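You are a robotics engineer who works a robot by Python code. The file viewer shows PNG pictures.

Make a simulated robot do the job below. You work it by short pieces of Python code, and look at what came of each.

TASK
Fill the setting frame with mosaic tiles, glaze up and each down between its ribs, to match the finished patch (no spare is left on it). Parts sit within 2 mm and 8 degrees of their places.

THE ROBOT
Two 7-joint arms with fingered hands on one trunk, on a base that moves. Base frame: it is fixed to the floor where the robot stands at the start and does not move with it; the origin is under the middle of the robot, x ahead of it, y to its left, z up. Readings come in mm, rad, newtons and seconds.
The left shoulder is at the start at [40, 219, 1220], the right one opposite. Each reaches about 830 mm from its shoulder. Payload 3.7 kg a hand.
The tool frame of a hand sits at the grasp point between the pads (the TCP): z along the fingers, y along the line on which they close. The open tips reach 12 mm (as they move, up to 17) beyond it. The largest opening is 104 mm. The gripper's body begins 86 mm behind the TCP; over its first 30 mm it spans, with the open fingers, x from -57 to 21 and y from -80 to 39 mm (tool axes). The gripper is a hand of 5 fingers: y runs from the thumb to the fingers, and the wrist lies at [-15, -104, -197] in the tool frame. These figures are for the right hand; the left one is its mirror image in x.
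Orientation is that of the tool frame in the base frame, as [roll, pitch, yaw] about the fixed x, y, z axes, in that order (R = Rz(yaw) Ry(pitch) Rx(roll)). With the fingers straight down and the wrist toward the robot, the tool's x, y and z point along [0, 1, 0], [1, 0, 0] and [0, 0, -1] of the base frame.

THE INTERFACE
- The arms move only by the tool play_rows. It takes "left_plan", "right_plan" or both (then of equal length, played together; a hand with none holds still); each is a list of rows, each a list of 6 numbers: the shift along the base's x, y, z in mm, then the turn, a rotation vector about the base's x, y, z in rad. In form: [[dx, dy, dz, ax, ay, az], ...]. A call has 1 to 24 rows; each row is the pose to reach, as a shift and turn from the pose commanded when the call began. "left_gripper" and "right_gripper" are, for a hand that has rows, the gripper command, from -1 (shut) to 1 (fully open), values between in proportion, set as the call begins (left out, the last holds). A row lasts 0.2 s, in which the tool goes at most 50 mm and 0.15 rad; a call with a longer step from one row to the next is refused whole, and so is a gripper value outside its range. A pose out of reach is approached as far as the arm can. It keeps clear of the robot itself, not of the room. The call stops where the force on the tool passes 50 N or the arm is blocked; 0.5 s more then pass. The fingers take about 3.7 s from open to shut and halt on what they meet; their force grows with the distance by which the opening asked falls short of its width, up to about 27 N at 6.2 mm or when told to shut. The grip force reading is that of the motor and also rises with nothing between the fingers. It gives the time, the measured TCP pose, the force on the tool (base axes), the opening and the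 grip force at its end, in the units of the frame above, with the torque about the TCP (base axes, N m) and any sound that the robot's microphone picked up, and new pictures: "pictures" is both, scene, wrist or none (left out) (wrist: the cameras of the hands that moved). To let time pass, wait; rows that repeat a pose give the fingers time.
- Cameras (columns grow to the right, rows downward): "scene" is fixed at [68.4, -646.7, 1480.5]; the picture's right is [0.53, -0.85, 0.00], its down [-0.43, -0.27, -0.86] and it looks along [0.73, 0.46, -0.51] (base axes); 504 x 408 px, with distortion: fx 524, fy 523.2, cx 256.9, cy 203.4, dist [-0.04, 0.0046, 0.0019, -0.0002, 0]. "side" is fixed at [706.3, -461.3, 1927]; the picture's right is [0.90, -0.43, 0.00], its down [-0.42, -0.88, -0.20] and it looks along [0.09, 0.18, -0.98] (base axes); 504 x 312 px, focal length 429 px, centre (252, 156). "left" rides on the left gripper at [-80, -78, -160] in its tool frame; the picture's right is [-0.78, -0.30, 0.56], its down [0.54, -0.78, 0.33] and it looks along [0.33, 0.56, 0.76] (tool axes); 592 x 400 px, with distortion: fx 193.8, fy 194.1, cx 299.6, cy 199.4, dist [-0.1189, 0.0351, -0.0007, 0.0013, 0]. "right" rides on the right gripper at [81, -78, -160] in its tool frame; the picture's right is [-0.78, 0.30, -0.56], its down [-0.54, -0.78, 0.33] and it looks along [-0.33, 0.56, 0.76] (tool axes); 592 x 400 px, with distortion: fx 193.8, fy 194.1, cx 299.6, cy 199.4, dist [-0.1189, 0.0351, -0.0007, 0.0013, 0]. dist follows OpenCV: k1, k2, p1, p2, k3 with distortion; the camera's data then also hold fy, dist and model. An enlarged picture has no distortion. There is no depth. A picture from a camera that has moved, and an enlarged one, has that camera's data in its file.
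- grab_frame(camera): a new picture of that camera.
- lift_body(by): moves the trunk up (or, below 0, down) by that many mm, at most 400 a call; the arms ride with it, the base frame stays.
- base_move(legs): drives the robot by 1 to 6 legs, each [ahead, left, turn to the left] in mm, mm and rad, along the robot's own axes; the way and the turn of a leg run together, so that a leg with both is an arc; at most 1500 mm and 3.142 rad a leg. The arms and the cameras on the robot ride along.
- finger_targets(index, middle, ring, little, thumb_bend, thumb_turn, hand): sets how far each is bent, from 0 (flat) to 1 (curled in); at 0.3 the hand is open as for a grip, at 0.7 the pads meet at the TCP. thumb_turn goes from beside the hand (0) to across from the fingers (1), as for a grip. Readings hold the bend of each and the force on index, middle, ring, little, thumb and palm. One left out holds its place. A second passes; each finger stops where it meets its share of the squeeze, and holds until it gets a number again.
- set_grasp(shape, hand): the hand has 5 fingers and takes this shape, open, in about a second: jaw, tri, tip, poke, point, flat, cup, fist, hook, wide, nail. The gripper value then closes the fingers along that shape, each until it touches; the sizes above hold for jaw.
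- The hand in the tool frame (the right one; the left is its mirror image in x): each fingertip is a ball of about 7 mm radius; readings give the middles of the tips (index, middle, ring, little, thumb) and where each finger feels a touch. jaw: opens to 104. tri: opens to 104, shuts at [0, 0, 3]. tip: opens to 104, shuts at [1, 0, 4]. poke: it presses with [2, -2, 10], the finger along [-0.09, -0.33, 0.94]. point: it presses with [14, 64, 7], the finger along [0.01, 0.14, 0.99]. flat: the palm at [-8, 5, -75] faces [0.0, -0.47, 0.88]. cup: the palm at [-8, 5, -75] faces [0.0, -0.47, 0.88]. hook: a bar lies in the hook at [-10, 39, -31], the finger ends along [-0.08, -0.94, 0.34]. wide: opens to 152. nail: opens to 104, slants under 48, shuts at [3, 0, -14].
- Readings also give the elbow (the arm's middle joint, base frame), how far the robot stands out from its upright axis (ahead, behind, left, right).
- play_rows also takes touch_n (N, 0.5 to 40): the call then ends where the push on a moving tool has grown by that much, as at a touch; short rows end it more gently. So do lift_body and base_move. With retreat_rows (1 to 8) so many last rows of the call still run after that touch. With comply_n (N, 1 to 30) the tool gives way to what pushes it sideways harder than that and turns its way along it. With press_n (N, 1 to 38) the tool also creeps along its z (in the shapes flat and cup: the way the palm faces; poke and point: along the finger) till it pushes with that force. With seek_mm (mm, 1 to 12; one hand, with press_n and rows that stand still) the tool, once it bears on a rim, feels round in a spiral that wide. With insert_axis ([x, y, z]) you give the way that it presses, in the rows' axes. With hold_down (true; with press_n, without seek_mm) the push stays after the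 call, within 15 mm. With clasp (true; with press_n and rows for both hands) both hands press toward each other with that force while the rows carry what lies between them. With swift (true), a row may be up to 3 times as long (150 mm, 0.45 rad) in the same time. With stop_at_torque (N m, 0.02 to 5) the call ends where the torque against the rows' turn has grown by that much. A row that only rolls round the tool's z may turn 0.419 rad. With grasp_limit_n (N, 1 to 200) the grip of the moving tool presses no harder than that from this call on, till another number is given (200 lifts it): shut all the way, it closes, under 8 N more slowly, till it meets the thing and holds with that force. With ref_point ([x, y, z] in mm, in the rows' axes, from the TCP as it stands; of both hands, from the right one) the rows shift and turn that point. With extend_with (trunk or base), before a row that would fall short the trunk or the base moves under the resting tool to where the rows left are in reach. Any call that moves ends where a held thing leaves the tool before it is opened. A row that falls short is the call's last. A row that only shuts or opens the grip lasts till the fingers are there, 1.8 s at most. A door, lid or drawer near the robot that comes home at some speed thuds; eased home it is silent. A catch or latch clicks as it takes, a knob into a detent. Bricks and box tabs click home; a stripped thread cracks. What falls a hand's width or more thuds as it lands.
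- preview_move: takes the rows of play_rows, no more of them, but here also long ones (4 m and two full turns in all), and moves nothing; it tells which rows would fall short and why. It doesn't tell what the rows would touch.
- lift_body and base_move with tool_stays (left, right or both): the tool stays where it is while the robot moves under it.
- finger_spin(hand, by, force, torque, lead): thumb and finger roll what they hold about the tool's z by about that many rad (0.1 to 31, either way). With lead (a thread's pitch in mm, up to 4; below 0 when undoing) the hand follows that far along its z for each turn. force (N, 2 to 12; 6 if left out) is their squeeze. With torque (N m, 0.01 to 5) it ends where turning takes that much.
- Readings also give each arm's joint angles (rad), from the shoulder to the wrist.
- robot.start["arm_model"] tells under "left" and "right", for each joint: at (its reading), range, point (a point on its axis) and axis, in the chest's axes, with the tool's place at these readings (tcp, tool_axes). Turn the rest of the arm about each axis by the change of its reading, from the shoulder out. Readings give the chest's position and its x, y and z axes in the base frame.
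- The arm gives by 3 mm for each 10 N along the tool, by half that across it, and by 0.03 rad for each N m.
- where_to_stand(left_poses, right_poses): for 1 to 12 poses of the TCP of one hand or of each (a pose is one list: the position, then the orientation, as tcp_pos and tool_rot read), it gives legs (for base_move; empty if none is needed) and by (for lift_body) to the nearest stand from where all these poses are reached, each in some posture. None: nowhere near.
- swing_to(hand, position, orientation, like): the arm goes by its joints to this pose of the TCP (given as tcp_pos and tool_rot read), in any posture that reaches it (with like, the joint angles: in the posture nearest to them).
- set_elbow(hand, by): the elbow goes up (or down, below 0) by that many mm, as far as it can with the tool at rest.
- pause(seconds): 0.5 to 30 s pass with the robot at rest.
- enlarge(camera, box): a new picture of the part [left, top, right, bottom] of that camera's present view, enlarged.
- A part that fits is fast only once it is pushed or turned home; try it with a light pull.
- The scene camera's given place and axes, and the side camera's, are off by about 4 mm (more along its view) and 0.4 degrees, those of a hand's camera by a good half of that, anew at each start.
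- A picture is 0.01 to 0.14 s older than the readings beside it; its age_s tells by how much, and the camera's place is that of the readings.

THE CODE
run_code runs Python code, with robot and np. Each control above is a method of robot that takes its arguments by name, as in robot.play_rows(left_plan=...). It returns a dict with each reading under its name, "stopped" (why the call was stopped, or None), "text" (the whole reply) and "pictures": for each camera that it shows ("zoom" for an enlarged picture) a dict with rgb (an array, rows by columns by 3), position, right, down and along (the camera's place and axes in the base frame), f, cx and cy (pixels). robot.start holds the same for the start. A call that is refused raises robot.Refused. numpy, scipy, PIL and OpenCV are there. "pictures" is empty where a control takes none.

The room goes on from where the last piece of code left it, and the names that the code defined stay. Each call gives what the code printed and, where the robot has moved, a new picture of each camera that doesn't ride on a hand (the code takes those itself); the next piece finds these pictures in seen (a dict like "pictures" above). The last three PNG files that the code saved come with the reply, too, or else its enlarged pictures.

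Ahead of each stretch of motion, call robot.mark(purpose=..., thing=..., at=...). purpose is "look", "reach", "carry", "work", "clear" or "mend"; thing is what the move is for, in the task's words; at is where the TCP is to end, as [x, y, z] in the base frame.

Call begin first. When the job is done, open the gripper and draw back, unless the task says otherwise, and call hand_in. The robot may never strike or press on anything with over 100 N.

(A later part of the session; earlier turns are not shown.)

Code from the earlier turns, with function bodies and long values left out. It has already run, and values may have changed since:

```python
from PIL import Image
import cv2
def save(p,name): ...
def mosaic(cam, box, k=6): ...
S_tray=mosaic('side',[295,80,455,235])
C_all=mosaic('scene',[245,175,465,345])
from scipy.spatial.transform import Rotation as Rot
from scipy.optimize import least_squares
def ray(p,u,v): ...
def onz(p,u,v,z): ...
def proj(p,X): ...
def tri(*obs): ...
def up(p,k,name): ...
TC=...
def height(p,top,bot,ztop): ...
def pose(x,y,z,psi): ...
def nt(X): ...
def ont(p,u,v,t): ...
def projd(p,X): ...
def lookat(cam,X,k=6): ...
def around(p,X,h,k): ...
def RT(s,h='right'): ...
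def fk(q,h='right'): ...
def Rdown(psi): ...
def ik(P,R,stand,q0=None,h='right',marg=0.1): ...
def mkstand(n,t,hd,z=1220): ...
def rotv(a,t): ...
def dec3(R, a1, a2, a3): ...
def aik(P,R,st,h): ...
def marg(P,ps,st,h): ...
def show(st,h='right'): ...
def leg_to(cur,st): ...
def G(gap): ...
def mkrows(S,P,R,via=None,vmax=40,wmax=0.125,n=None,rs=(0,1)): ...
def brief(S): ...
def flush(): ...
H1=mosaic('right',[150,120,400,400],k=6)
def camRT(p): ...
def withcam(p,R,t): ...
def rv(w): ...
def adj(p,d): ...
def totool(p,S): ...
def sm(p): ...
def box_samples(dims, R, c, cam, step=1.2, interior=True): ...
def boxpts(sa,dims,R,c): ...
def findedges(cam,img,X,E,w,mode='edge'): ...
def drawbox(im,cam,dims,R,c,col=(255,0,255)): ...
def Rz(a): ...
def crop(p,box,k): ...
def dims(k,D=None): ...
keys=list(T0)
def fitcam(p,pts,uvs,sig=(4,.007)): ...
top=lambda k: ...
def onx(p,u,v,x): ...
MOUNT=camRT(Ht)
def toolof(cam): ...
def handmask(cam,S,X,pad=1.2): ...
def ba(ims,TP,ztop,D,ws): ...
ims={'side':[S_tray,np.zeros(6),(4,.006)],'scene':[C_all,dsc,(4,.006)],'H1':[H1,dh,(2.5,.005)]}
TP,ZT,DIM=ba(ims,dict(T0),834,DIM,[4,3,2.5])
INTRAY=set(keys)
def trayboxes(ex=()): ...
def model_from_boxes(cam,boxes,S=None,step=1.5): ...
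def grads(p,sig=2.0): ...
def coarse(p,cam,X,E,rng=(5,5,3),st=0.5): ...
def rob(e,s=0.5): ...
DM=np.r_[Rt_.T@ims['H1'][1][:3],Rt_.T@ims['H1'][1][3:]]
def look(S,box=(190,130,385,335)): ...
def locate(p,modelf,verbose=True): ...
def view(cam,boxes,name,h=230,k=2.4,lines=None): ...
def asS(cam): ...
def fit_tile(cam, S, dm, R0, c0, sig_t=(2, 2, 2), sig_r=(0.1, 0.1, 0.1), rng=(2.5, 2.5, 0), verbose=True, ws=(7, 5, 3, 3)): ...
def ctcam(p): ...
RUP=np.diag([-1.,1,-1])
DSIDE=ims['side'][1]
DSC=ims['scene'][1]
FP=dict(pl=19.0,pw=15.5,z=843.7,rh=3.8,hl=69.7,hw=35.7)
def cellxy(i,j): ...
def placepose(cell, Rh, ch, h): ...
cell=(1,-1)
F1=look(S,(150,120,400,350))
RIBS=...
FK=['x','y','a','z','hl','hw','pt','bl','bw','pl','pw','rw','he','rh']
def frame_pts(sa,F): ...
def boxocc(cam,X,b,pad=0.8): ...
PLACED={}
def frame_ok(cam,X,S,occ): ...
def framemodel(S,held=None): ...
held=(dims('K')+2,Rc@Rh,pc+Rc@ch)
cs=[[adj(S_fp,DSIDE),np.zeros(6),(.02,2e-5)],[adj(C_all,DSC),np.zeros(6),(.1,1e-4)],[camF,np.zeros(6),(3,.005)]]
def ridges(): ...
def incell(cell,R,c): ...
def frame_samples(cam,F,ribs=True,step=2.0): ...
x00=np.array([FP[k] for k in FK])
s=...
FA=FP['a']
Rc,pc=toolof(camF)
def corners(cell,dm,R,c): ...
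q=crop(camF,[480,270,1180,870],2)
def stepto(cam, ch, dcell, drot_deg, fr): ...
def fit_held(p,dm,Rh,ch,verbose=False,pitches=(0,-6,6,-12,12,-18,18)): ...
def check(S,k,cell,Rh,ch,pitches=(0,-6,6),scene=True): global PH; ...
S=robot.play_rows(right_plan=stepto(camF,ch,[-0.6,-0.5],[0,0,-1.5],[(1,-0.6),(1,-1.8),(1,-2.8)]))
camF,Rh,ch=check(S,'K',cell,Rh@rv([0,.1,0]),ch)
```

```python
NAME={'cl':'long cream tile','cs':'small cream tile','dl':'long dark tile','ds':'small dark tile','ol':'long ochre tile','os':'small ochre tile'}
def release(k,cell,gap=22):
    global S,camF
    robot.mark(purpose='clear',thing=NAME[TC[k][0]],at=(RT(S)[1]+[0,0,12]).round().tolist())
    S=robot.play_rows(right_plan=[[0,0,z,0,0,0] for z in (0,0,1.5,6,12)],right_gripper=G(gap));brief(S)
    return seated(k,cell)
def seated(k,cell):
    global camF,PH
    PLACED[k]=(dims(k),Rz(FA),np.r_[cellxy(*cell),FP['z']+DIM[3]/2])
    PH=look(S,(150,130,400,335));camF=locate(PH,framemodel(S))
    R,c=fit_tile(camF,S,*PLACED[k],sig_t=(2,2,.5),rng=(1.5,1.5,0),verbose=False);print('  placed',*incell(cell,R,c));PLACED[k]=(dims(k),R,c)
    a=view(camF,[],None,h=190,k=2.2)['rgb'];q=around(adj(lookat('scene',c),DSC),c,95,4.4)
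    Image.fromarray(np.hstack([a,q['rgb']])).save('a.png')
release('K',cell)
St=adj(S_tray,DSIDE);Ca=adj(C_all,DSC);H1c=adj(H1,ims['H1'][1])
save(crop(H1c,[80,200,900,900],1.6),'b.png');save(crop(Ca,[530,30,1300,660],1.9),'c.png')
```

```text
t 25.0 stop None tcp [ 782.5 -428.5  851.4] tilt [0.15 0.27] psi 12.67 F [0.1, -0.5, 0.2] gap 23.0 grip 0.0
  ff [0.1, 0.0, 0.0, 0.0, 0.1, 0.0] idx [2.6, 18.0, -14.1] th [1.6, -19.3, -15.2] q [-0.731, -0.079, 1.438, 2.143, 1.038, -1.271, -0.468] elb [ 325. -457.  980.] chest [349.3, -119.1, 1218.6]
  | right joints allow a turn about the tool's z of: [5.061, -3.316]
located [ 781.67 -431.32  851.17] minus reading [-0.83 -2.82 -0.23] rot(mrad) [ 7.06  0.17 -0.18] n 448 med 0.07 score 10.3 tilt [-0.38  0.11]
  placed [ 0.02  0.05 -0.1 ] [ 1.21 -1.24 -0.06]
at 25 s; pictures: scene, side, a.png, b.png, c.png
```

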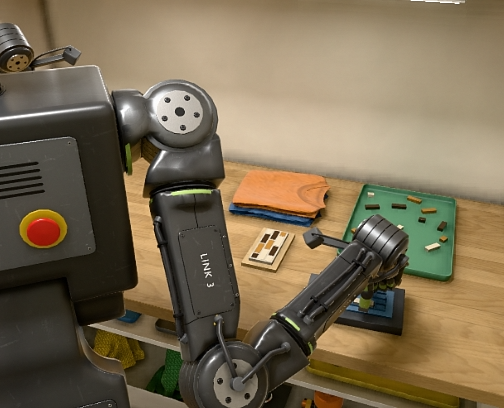

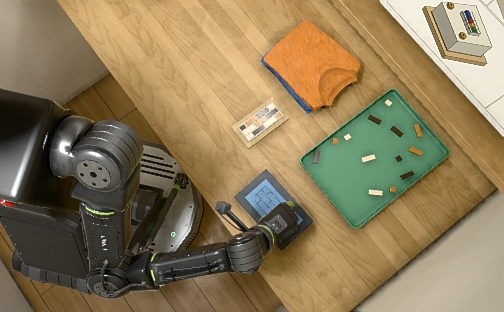

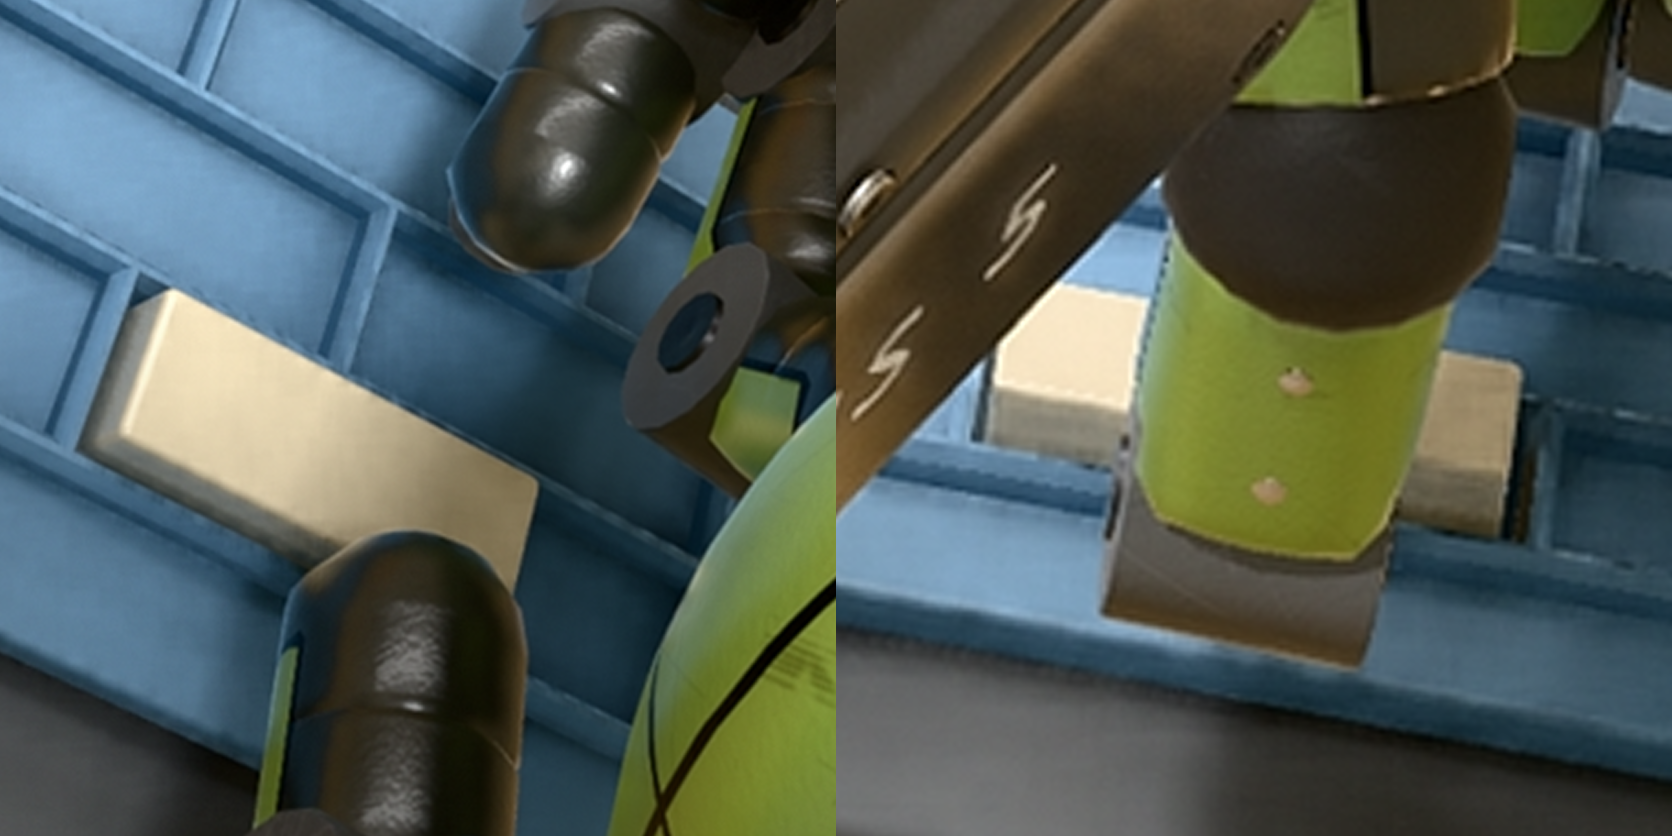

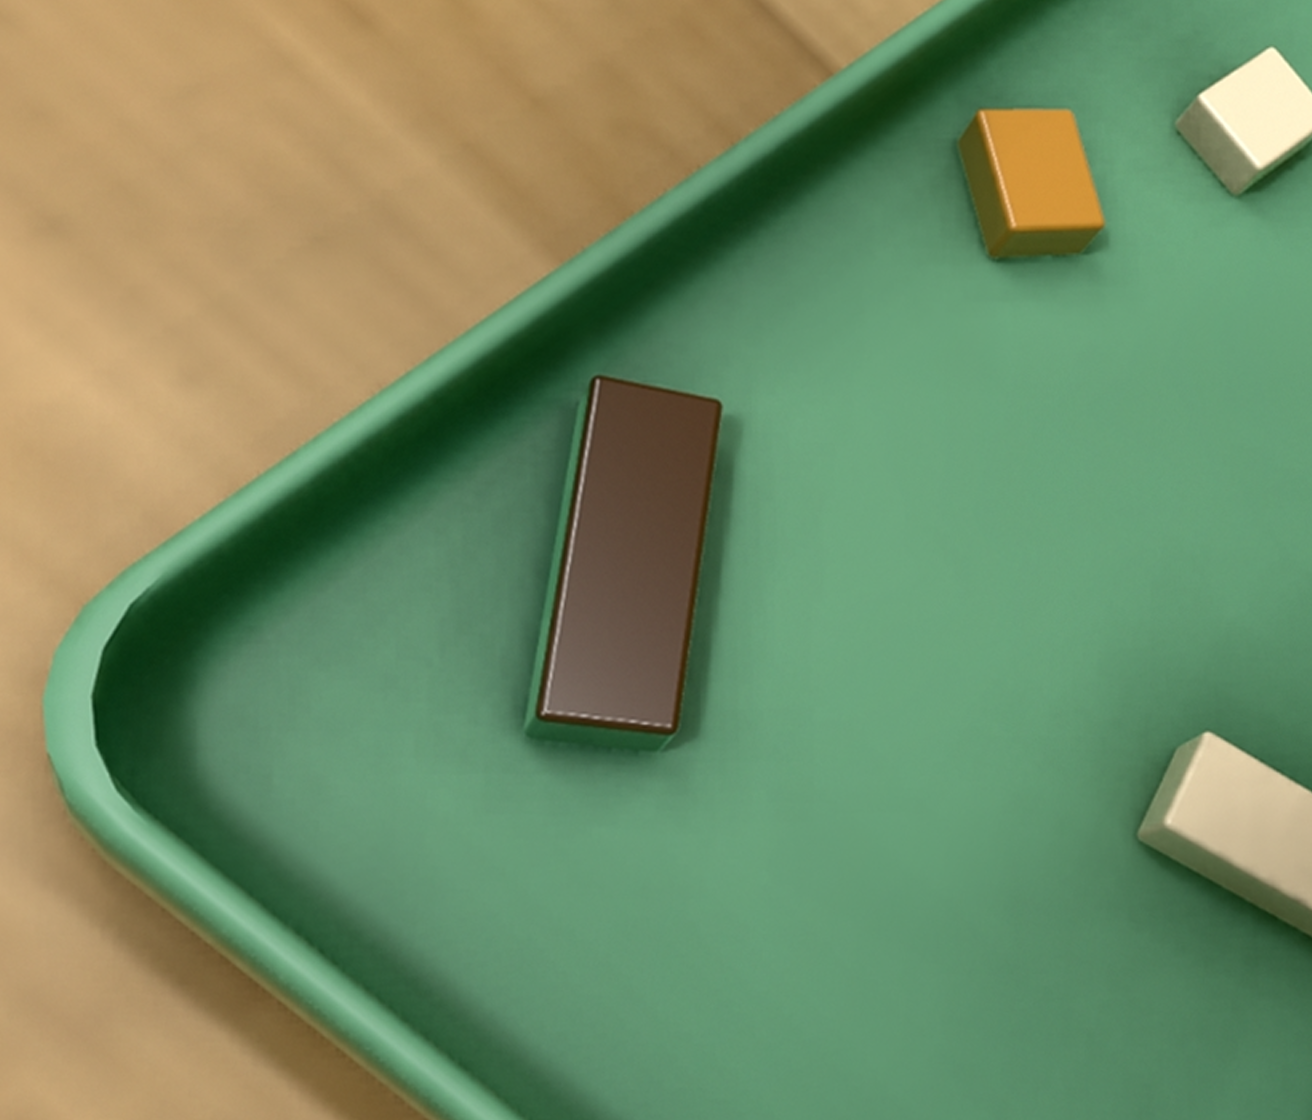

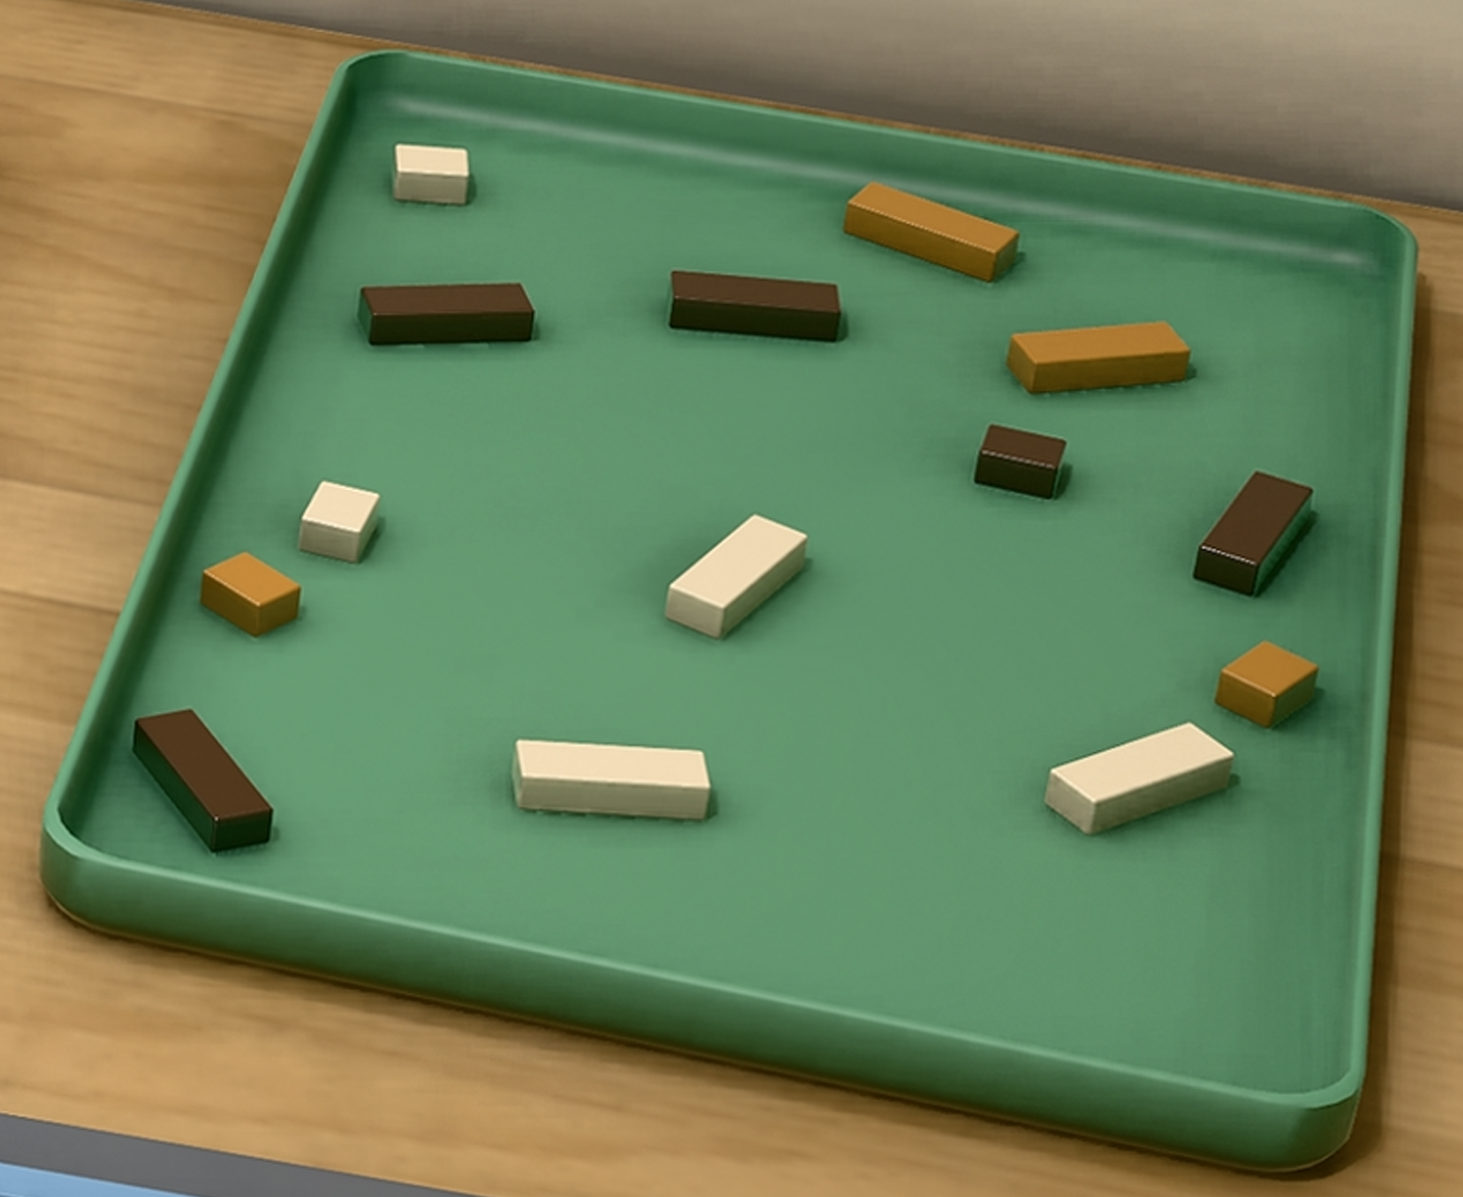

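```python
qb=crop(H1c,[80,200,900,900],1.6);qc=crop(Ca,[530,30,1300,660],1.9)
for z in (838,841,844,847):
    print(z,'near side',[nt(onz(St,*u,z))[:2] for u in [(46,513),(330,868)]],'scene',[nt(onz(qc,*u,z))[:2] for u in [(110,855),(1280,1098)]],'hand',[nt(onz(qb,*u,z))[:2] for u in [(150,850),(480,1110)]])
    print('   left side',[nt(onz(St,*u,z))[:2] for u in [(60,449),(560,67)]],'scene',[nt(onz(qc,*u,z))[:2] for u in [(58,790),(335,75)]],'hand',[nt(onz(qb,*u,z))[:2] for u in [(200,533),(950,5)]])
    print('   far side',[nt(onz(St,*u,z))[:2] for u in [(615,70),(915,408)]],'scene',[nt(onz(qc,*u,z))[:2] for u in [(420,55),(1350,205)]], 'right',[nt(onz(qc,*u,z))[:2] for u in [(1414,270),(1359,1070)]])
c4=ctcam(H1);c4=crop(c4,[0,0,c4['rgb'].shape[1],c4['rgb'].shape[0]],0.7)
print('thumb IP',onx(c4,665,668,14.5),'idx DIP',onx(c4,765,356,13),'idx PIP',onx(c4,832,270,15),'mid DIP',onx(c4,801,478,-1),'thumb MCP',onx(c4,832,712,4))
```

```text
838 near side [array([ 822.79, -505.71]), array([ 825.26, -696.07])] scene [array([ 827.37, -499.71]), array([ 828.91, -702.28])] hand [array([ 823.03, -503.52]), array([ 823.83, -535.54])]
   left side [array([ 845.  , -487.09]), array([1131.48, -482.98])] scene [array([ 843.94, -486.26]), array([1136.53, -481.13])] hand [array([ 842.62, -486.11]), array([ 936.71, -484.68])]
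   far side [array([1150.24, -498.72]), array([1154.  , -694.28])] scene [array([1152.71, -497.22]), array([1155.57, -696.67])] right [array([1131.35, -710.83]), array([ 841.78, -714.49])]
841 near side [array([ 822.18, -505.94]), array([ 824.65, -695.78])] scene [array([ 823.21, -500.39]), array([ 824.74, -702.01])] hand [array([ 822.65, -503.96]), array([ 823.44, -535.43])]
   left side [array([ 844.33, -487.37]), array([1130.03, -483.28])] scene [array([ 839.71, -487.01]), array([1130.92, -481.91])] hand [array([ 841.91, -486.84]), array([ 934.42, -485.44])]
   far side [array([1148.73, -498.96]), array([1152.49, -693.99])] scene [array([1147.02, -497.91]), array([1149.87, -696.43])] right [array([1125.76, -710.52]), array([ 837.55, -714.16])]
844 near side [array([ 821.58, -506.17]), array([ 824.04, -695.48])] scene [array([ 819.05, -501.08]), array([ 820.57, -701.74])] hand [array([ 822.28, -504.39]), array([ 823.06, -535.33])]
   left side [array([ 843.67, -487.65]), array([1128.58, -483.57])] scene [array([ 835.47, -487.76]), array([1125.3 , -482.68])] hand [array([ 841.21, -487.57]), array([ 932.12, -486.19])]
   far side [array([1147.23, -499.21]), array([1150.98, -693.71])] scene [array([1141.33, -498.61]), array([1144.16, -696.19])] right [array([1120.17, -710.21]), array([ 833.32, -713.84])]
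847 near side [array([ 820.98, -506.4 ]), array([ 823.43, -695.19])] scene [array([ 814.89, -501.76]), array([ 816.41, -701.47])] hand [array([ 821.91, -504.83]), array([ 822.67, -535.22])]
   left side [array([ 843.  , -487.93]), array([1127.13, -483.86])] scene [array([ 831.23, -488.51]), array([1119.69, -483.45])] hand [array([ 840.5, -488.3]), array([ 929.83, -486.94])]
   far side [array([1145.73, -499.46]), array([1149.46, -693.42])] scene [array([1135.64, -499.3 ]), array([1138.46, -695.95])] right [array([1114.58, -709.9 ]), array([ 829.09, -713.51])]
thumb IP [ 14.5  -43.08 -31.69] idx DIP [ 13.    29.56 -26.51] idx PIP [ 15.    43.05 -47.12] mid DIP [ -1.     3.59 -32.71] thumb MCP [  4.   -46.75 -64.38]
at 25 s; pictures: none, as the robot has not moved
```

```python
GC=np.array([1.8,-0.8,-8.8])   # where the tile's centre should be in the camera-tool frame
def grasppose(k,psi,gc=None):
    Rg=Rdown(psi);return Rg,np.r_[TP[k][:2],ZT-DIM[3]/2]-Rg@(GC if gc is None else np.array(gc))
def curstand(): return (*S['robot x, y, heading'],S['chest position'][2])
for k in keys: print(k,nt(np.r_[TP[k][:2],0])[:2],round(np.degrees(TP[k][2])-11.2,1),end=' | ')
print()
for ps in (97,-83,7):
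    Rg,Pg=grasppose('N',ps);rows=mkrows(asS(camF),Pg,Rg,via=[toolof(camF)[1]+[0,0,25],Pg+[0,0,60]])
    print(ps,len(rows),robot.preview_move(right_plan=rows)['text'].split('\n')[0],marg(Pg,ps,curstand(),'right'))
for ps in (16,106,-74):
    print(ps,[round(marg([*cellxy(*c),850],ps,curstand(),'right'),2) for c in [(-2.5,-1),(-1,-1),(2.5,-1),(2,0),(1,1)]])
for k,ps in [('G',-3),('H',-16),('B',35),('C',22),('F',7),('J',81),('J',-99),('A',23),('D',-8),('I',59)]: print(k,ps,round(marg(grasppose(k,ps)[1],ps,curstand(),'right'),2))
```

```text
A [1112.91 -507.4 ] -78.4 | B [1054.02 -521.19] -66.5 | C [1080.4 -581.5] -79.1 | D [1126.13 -613.07] 70.9 | E [1084.5  -651.59] -60.5 | F [1036.72 -640.47] -94.3 | G [1025.61 -686.56] -14.4 | H [ 971.14 -692.43] -27.6 | I [ 930.44 -672.29] -42.3 | J [ 973.39 -592.48] -20.5 | K [ 894.78 -579.9 ] -75.3 | L [ 867.68 -508.54] 37.8 | M [ 933.08 -504.37] 57.0 | N [ 965.32 -515.62] -4.2 | 
97 17 every row is in reach 0.1661082255876427
-83 20 every row is in reach 0.6276606834446152
7 12 every row is in reach 0.86041358998176
16 [np.float64(0.19), np.float64(0.27), np.float64(0.39), np.float64(0.41), np.float64(0.42)]
106 [np.float64(0.36), np.float64(0.33), np.float64(0.27), np.float64(0.31), np.float64(0.35)]
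-74 [np.float64(0.08), np.float64(0.12), np.float64(0.25), np.float64(0.26), np.float64(0.26)]
G -3 0.32
H -16 0.76
B 35 0.51
C 22 0.06
F 7 0.42
J 81 -1
J -99 0.6
A 23 0.13
D -8 -1
I 59 -1
at 25 s; pictures: scene, side
```

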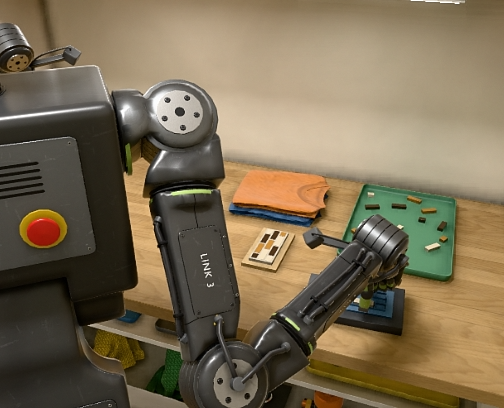

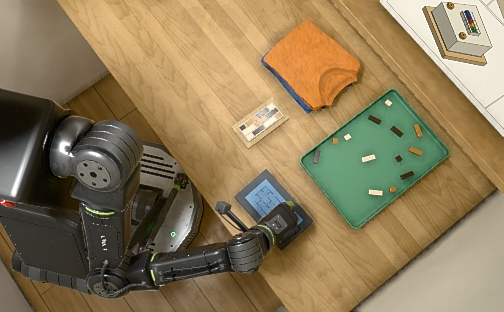

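```python
CAM=camF
def trayfix(k):
    global CAM,PH
    PH=look(S,(150,110,400,335));CAM=locate(PH,lambda c:model_from_boxes(c,trayboxes(),S));Rc,pc=toolof(CAM)
    print('  tile centre in ct',Rc.T@(np.r_[TP[k][:2],ZT-DIM[3]/2]-pc));view(CAM,trayboxes(),'a.png',h=260,k=1.8)
def reach(k,psi,h=1.5,gap=None,gc=None,off=(0,0,0),up=55):
    global S
    Rg,Pg=grasppose(k,psi,gc);pc=toolof(CAM)[1]
    robot.mark(purpose='reach',thing=NAME[TC[k][0]],at=Pg.round().tolist())
    P=Pg+[0,0,h]+np.array(off)
    rows=mkrows(asS(CAM),P,Rg,via=[pc+[0,0,22],np.r_[P[:2],Pg[2]+up]],vmax=36)
    t=robot.preview_move(right_plan=rows)['text']
    if not t.startswith('every'): print(t);return
    S=robot.play_rows(right_plan=rows,**({} if gap is None else dict(right_gripper=G(gap))));brief(S);trayfix(k)
reach('B',34.7)
```

```text
t 29.3 stop None tcp [1138.1 -305.5  823.2] tilt [0.29 0.34] psi 34.68 F [0.4, 0.4, 0.9] gap 23.0 grip 0.2
  ff [0.0, 0.0, 0.0, 0.1, 0.0, 0.0] idx [2.6, 18.0, -14.1] th [1.6, -19.3, -15.2] q [0.04, 0.929, 0.613, 0.88, 1.091, -1.037, -0.707] elb [ 677. -508. 1037.] chest [351.0, -118.5, 1218.5]
  | right joints allow a turn about the tool's z of: [2.094, -0.349]
located [1137.64 -306.44  822.97] minus reading [-0.46 -0.94 -0.23] rot(mrad) [ 3.58 -3.47 -1.86] n 147 med 0.31 score 7.7 tilt [0.18 0.1 ]
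  tile centre in ct [ 1.32 -2.06 -7.15]
at 29 s; pictures: scene, side, a.png
```

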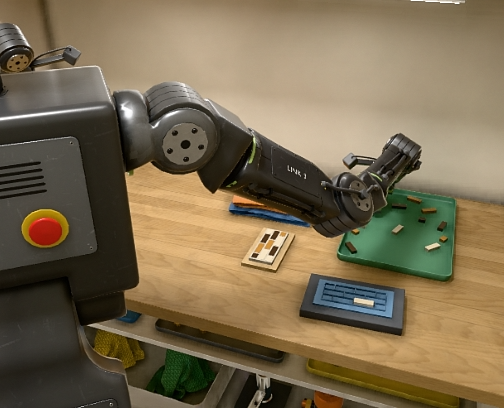

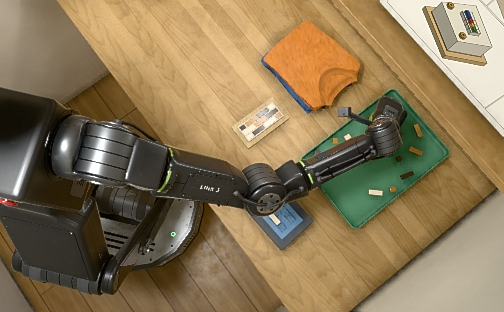

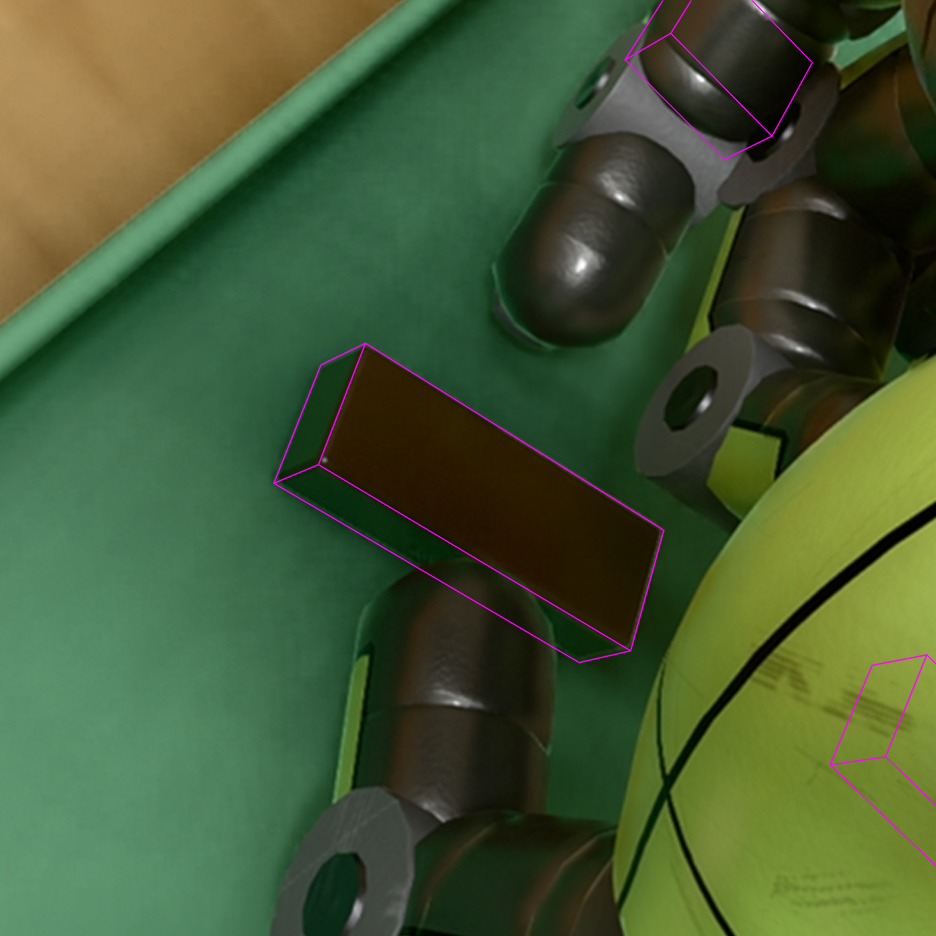

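```python
DW=np.array([0.1,-2.0,0.2]);DR=np.array([.0055,-.001,-.0005])
def locate(p,modelf,verbose=True):
    S=p['S'];Rt,pt=RT(S);w0=Rt@DR;d0=np.r_[DW+np.cross(w0,Rt@MOUNT[1]),w0];d=d0.copy()
    X,E,W=modelf(adj(p,d))[:3];dd,sc=coarse(p,adj(p,d),X,E,rng=(5,5,2));d[:3]+=dd;arm=Rt@MOUNT[1]
    for w in (6,4,3):
        cam=adj(p,d);X,E,W=modelf(cam);uv,n,ok=findedges(cam,sm(p),X,E,w);X,uv,n=X[ok],uv[ok],n[ok]*W[ok,None]
        f=lambda x:np.r_[rob(((proj(adj(p,x),X)-uv)*n).sum(1),0.5 if w<6 else 1.5),((x-d0)[:3]-np.cross((x-d0)[3:],arm))/[1.3,1.3,0.6],(x-d0)[3:]/0.003]
        s=least_squares(f,d,x_scale='jac',max_nfev=20);d=s.x
    cam=adj(p,d);Rc,pc=toolof(cam);e=((proj(cam,X)-uv)*n).sum(1)
    if verbose: print('located',pc,'minus reading',pc-pt,'rot(mrad)',Rt.T@d[3:]*1000,'n',len(X),'med',np.median(np.abs(e)).round(2),'score',sc.round(1),'tilt',np.degrees(Rc[:2,2]))
    return cam
GC=np.array([1.8,-1.4,-8.8])
def pinch(k,gc=None,n=5):
    global S,CAM,PH,Rh,ch
    Rc,pc=toolof(CAM);cw=np.r_[TP[k][:2],ZT-DIM[3]/2];d=cw-Rc@(GC if gc is None else np.array(gc))-pc
    p0=RT(S)[1]
    S=robot.play_rows(right_plan=[d.round(2).tolist()+[0,0,0]]*n,right_gripper=-1,grasp_limit_n=5);brief(S)
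    INTRAY.discard(k);PH=look(S,(230,170,370,300))
    R0=Rc.T@Rz(TP[k][2]);R0=R0 if np.trace(RUP.T@R0)>np.trace(RUP.T@R0@Rz(np.pi)) else R0@Rz(np.pi)
    Rh,ch=fit_held(PH,dims(k),R0,Rc.T@(cw-pc-d),pitches=(0,-4,4));view(ctcam(PH),[(dims(k),Rh,ch)],'a.png',h=190,k=2.4)
    R_,t_=camRT(CAM);CAM=withcam(PH,R_,t_+d)
CAM=locate(PH,lambda c:model_from_boxes(c,trayboxes(),S))
pinch('B')
```

```text
located [1137.63 -306.44  822.98] minus reading [-0.47 -0.94 -0.22] rot(mrad) [ 4.51 -3.44 -1.66] n 146 med 0.31 score 7.6 tilt [0.13 0.07]
t 30.8 stop None tcp [1137.7 -306.4  822.8] tilt [0.29 0.34] psi 34.68 F [1.1, 0.4, 0.4] gap 6.3 grip 5.2
  ff [5.8, 0.1, 0.0, 0.1, 5.7, 0.0] idx [3.7, 9.1, -12.9] th [2.6, -13.0, -15.3] q [0.042, 0.929, 0.611, 0.871, 1.094, -1.035, -0.714] elb [ 678. -509. 1039.] chest [350.9, -118.5, 1218.5]
  | right_touch: [[0.4, 4.1, -7.7], -, -, -, [-0.3, -8.1, -8.4]]
  | right joints allow a turn about the tool's z of: [2.094, -0.349]
  held: centre [ 1.65 -1.53 -7.62] rot [ 2.94 -0.29  0.27] score 0.69 [0.69, 0.68]
at 31 s; pictures: scene, side, a.png
```

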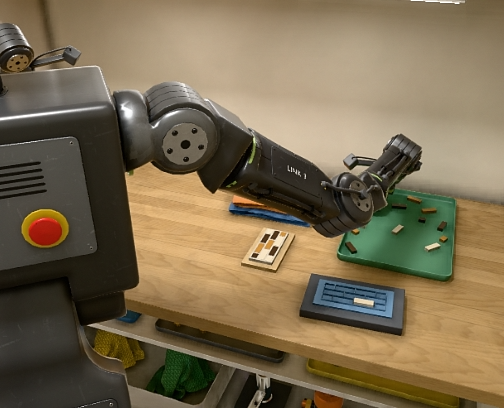

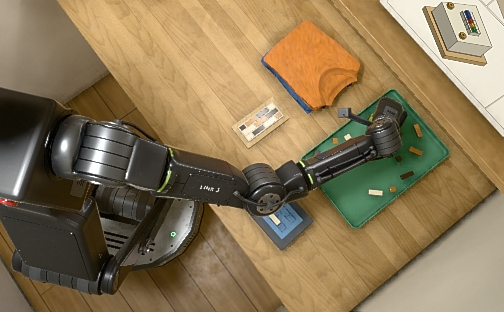

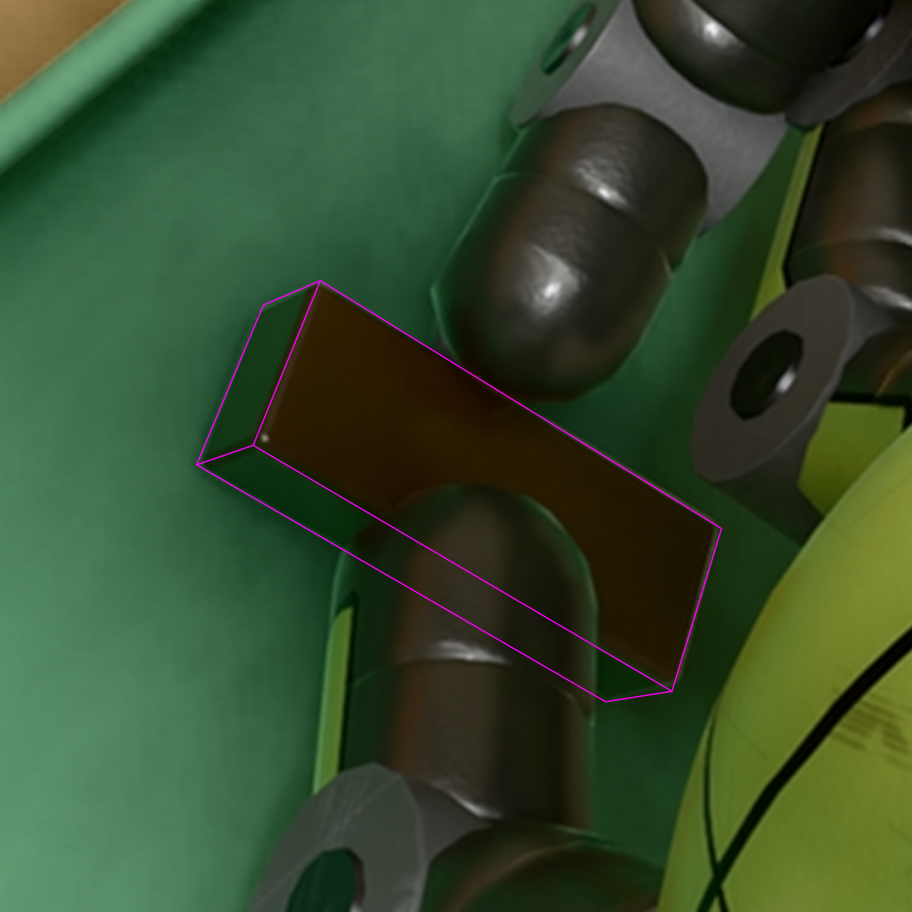

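```python
def carry(k,cell,h=9.5,flip=False,lift=60):
    global S,CAM,Rh,ch
    if flip: Rh=Rh@Rz(np.pi)
    pc=toolof(CAM)[1];a=(RUP.T@Rh)[:2,0];Rl=RUP@Rz(np.arctan2(a[1],a[0]))
    robot.mark(purpose='carry',thing=NAME[TC[k][0]],at=placepose(cell,Rl,ch,0.5)[1].round().tolist())
    Rg,Pg=placepose(cell,Rl,ch,h)
    rows=mkrows(asS(CAM),Pg,Rg,via=[pc+[0,0,lift],Pg+[0,0,36]],vmax=34)
    t=robot.preview_move(right_plan=rows)['text']
    if not t.startswith('every'): print(t);return
    S=robot.play_rows(right_plan=rows);brief(S)
    CAM,Rh,ch=check(S,k,cell,Rh,ch,pitches=(0,-6,6,-13,13))
cell=(-1,-1);carry('B',cell)
```

```text
t 35.4 stop None tcp [ 770.1 -389.8  851.4] tilt [0.36 0.1 ] psi 15.71 F [0.8, -0.3, 0.7] gap 5.6 grip 5.0
  ff [5.8, 0.1, 0.0, 0.0, 5.7, 0.0] idx [4.8, 10.1, -13.3] th [3.4, -14.5, -15.5] q [-0.948, -0.087, 1.213, 2.253, 1.037, -1.052, -0.319] elb [ 290. -482. 1031.] chest [347.9, -118.7, 1218.9]
  | right_touch: [[0.3, 4.3, -6.9], -, -, -, [-0.6, -8.1, -7.8]]
  | right joints allow a turn about the tool's z of: [0.349, -3.491]
  held: centre [ 2.41 -2.63 -7.8 ] rot [ 3.14 -4.65  1.2 ] score 0.71 [0.71, 0.6, 0.49, 0.49]
located [ 769.46 -392.18  850.75] minus reading [-0.64 -2.38 -0.65] rot(mrad) [ 6.19 -1.39  0.87] n 194 med 0.05 score 10.2 tilt [ 0.02 -0.06]
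  in cell [-0.51 -2.02 10.62] [ 3.14 -4.72  0.98]
[[-0.02 -2.06  8.89]
 [-0.25 -2.07  9.54]
 [-0.14 -1.54 11.73]
 [-0.37 -1.56 12.38]]
at 35 s; pictures: scene, side, a.png
```

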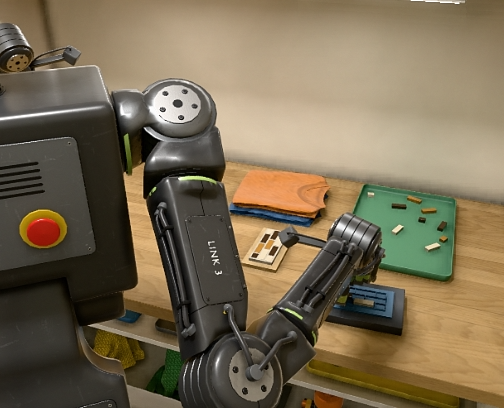

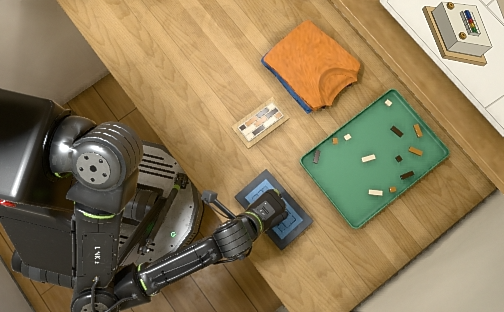

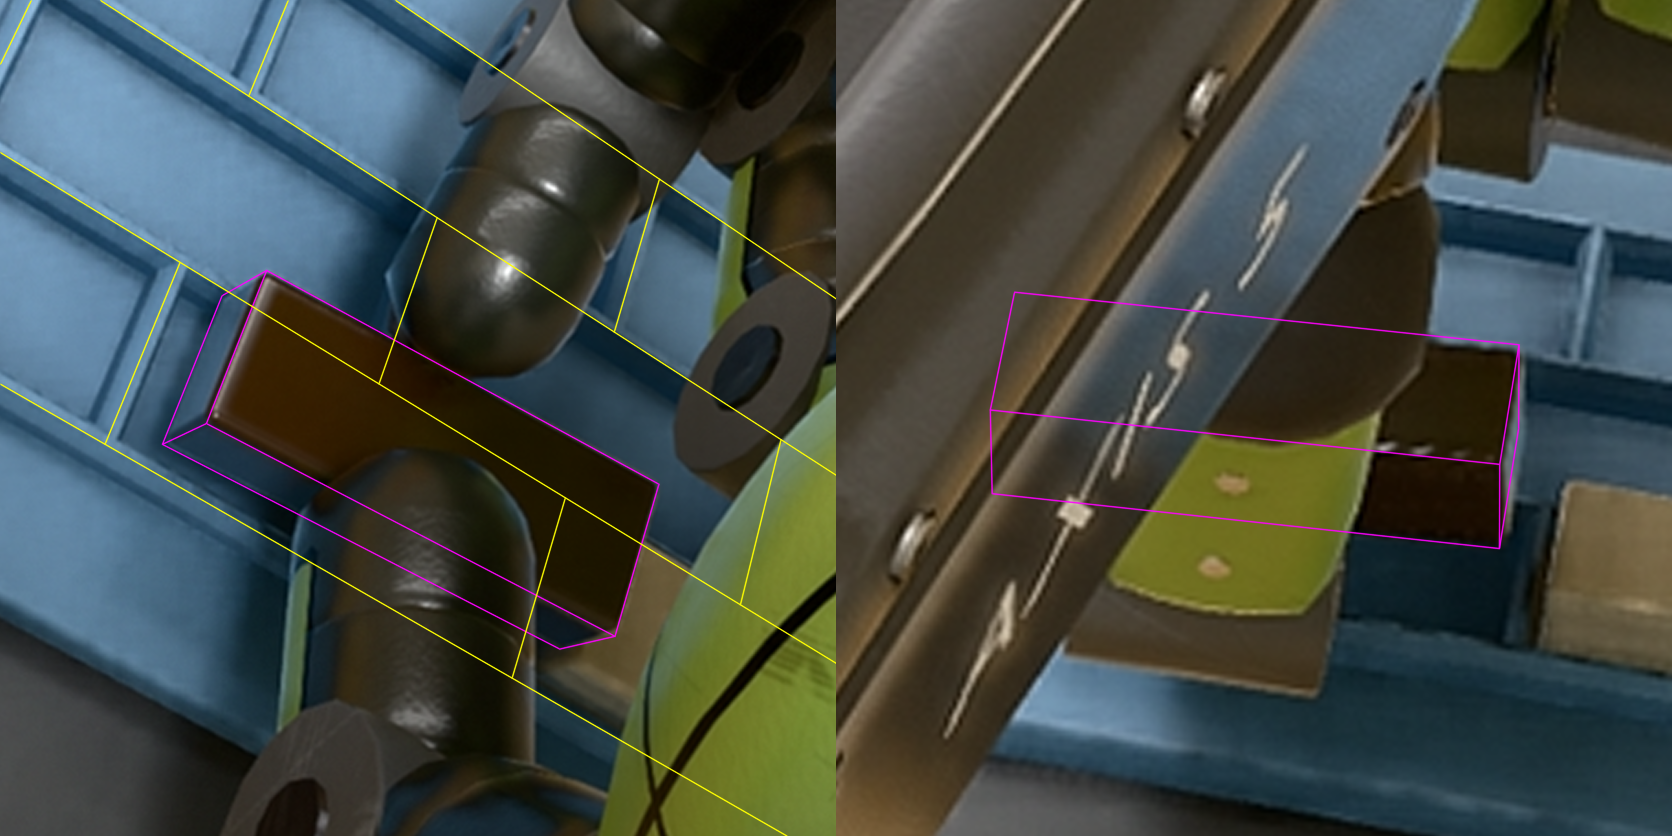

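```python
def setdown(k,cell,dc,yaw,dz,rot=(0,0)):
    global S,CAM,Rh,ch
    fr=[(0.8,-0.08*dz),(1,-0.35*dz),(1,-0.65*dz),(1,-0.87*dz),(1,-dz)] if dz>5 else [(1,-0.3*dz),(1,-0.7*dz),(1,-dz)]
    S=robot.play_rows(right_plan=stepto(CAM,ch,dc,[rot[0],rot[1],yaw],fr));brief(S)
    CAM,Rh,ch=check(S,k,cell,Rh,ch)
setdown('B',cell,[0.15,1.6],-1,9.7)
```

```text
t 36.7 stop None tcp [ 771.4 -390.   840.8] tilt [0.35 0.15] psi 14.79 F [-1.1, -0.6, 2.4] gap 5.7 grip 4.9
  ff [6.2, 0.0, 0.0, 0.0, 7.4, 0.0] idx [4.8, 10.1, -13.3] th [3.4, -14.5, -15.5] q [-1.061, -0.028, 1.105, 2.232, 1.014, -0.911, -0.213] elb [ 288. -510. 1057.] chest [347.7, -118.8, 1218.6]
  | right_touch: [[-0.8, 3.3, -8.2], -, -, -, [0.0, -7.8, -7.6]]
  | right joints allow a turn about the tool's z of: [0.524, -3.665]
  held: centre [ 2.82 -2.78 -7.86] rot [2.6  0.94 1.19] score 0.6 [0.6, 0.47]
located [ 771.95 -392.01  841.25] minus reading [ 0.55 -2.01  0.45] rot(mrad) [5.43 0.64 1.41] n 181 med 0.06 score 10.5 tilt [-0.09  0.03]
  in cell [-0.42  0.32  1.19] [2.54 0.97 0.1 ]
[[-0.47  0.45  1.22]
 [-0.49  0.44  1.75]
 [-0.48  0.53  0.64]
 [-0.49  0.52  1.17]]
at 37 s; pictures: scene, side, a.png
```

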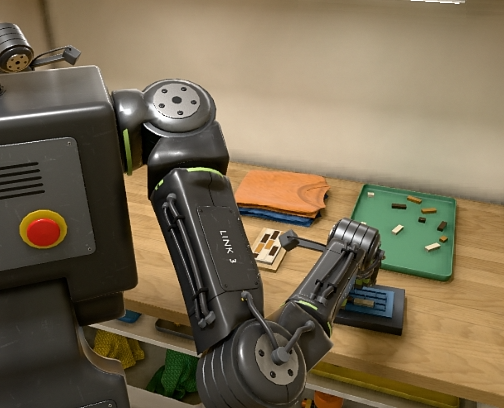

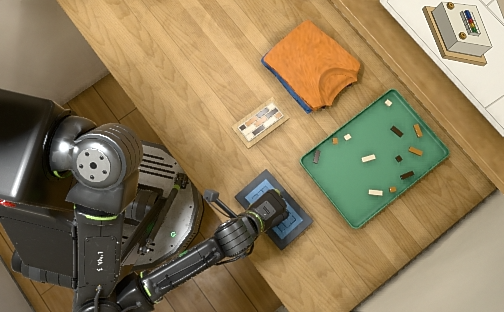

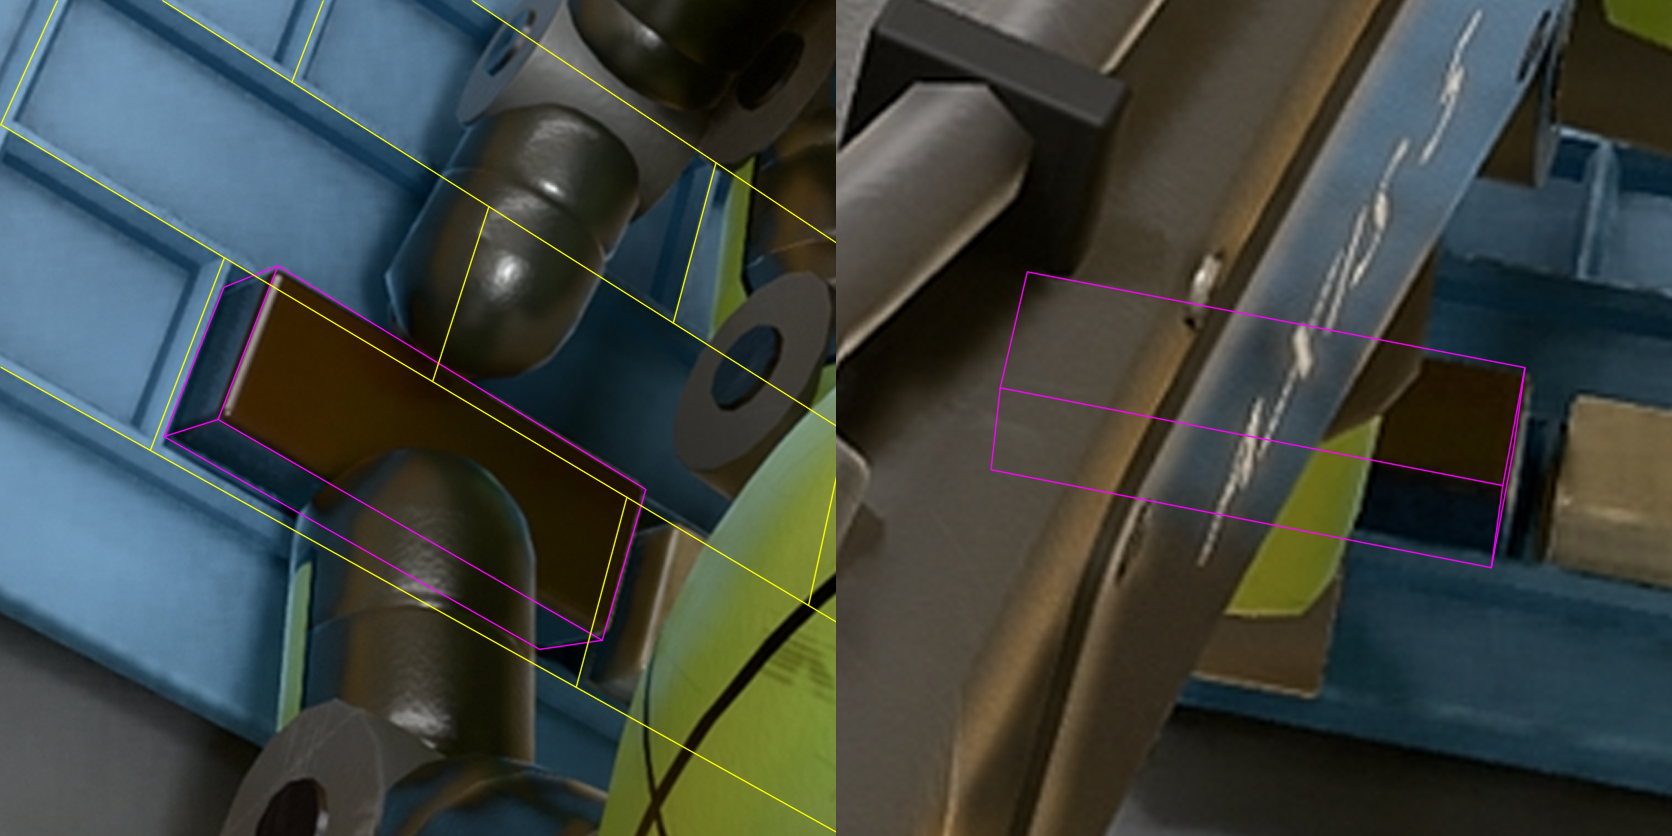

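```python
release('B',cell);CAM=camF
for ps in (97,-83):
    Rg,Pg=grasppose('N',ps);rows=mkrows(asS(camF),Pg,Rg,via=[toolof(camF)[1]+[0,0,25],Pg+[0,0,60]])
    print(ps,len(rows),robot.preview_move(right_plan=rows)['text'].split('\n')[0])
```

```text
t 38.8 stop None tcp [ 773.  -390.7  852.6] tilt [0.35 0.15] psi 14.79 F [0.2, -0.4, 0.4] gap 22.5 grip 0.0
  ff [0.0, 0.1, 0.0, 0.0, 0.0, 0.1] idx [2.6, 18.0, -13.8] th [3.3, -19.1, -14.4] q [-1.079, -0.023, 1.129, 2.258, 1.031, -0.929, -0.194] elb [ 286. -513. 1060.] chest [347.9, -118.8, 1218.5]
  | right joints allow a turn about the tool's z of: [0.698, -3.491]
located [ 771.96 -391.31  853.22] minus reading [-1.04 -0.61  0.62] rot(mrad) [ 7.71 -3.1   1.57] n 235 med 0.09 score 10.0 tilt [-0.05 -0.19]
  placed [-0.79  0.66  0.12] [ 2.85  0.69 -0.08]
97 17 every row is in reach
-83 20 every row is in reach
at 39 s; pictures: scene, side, a.png
```

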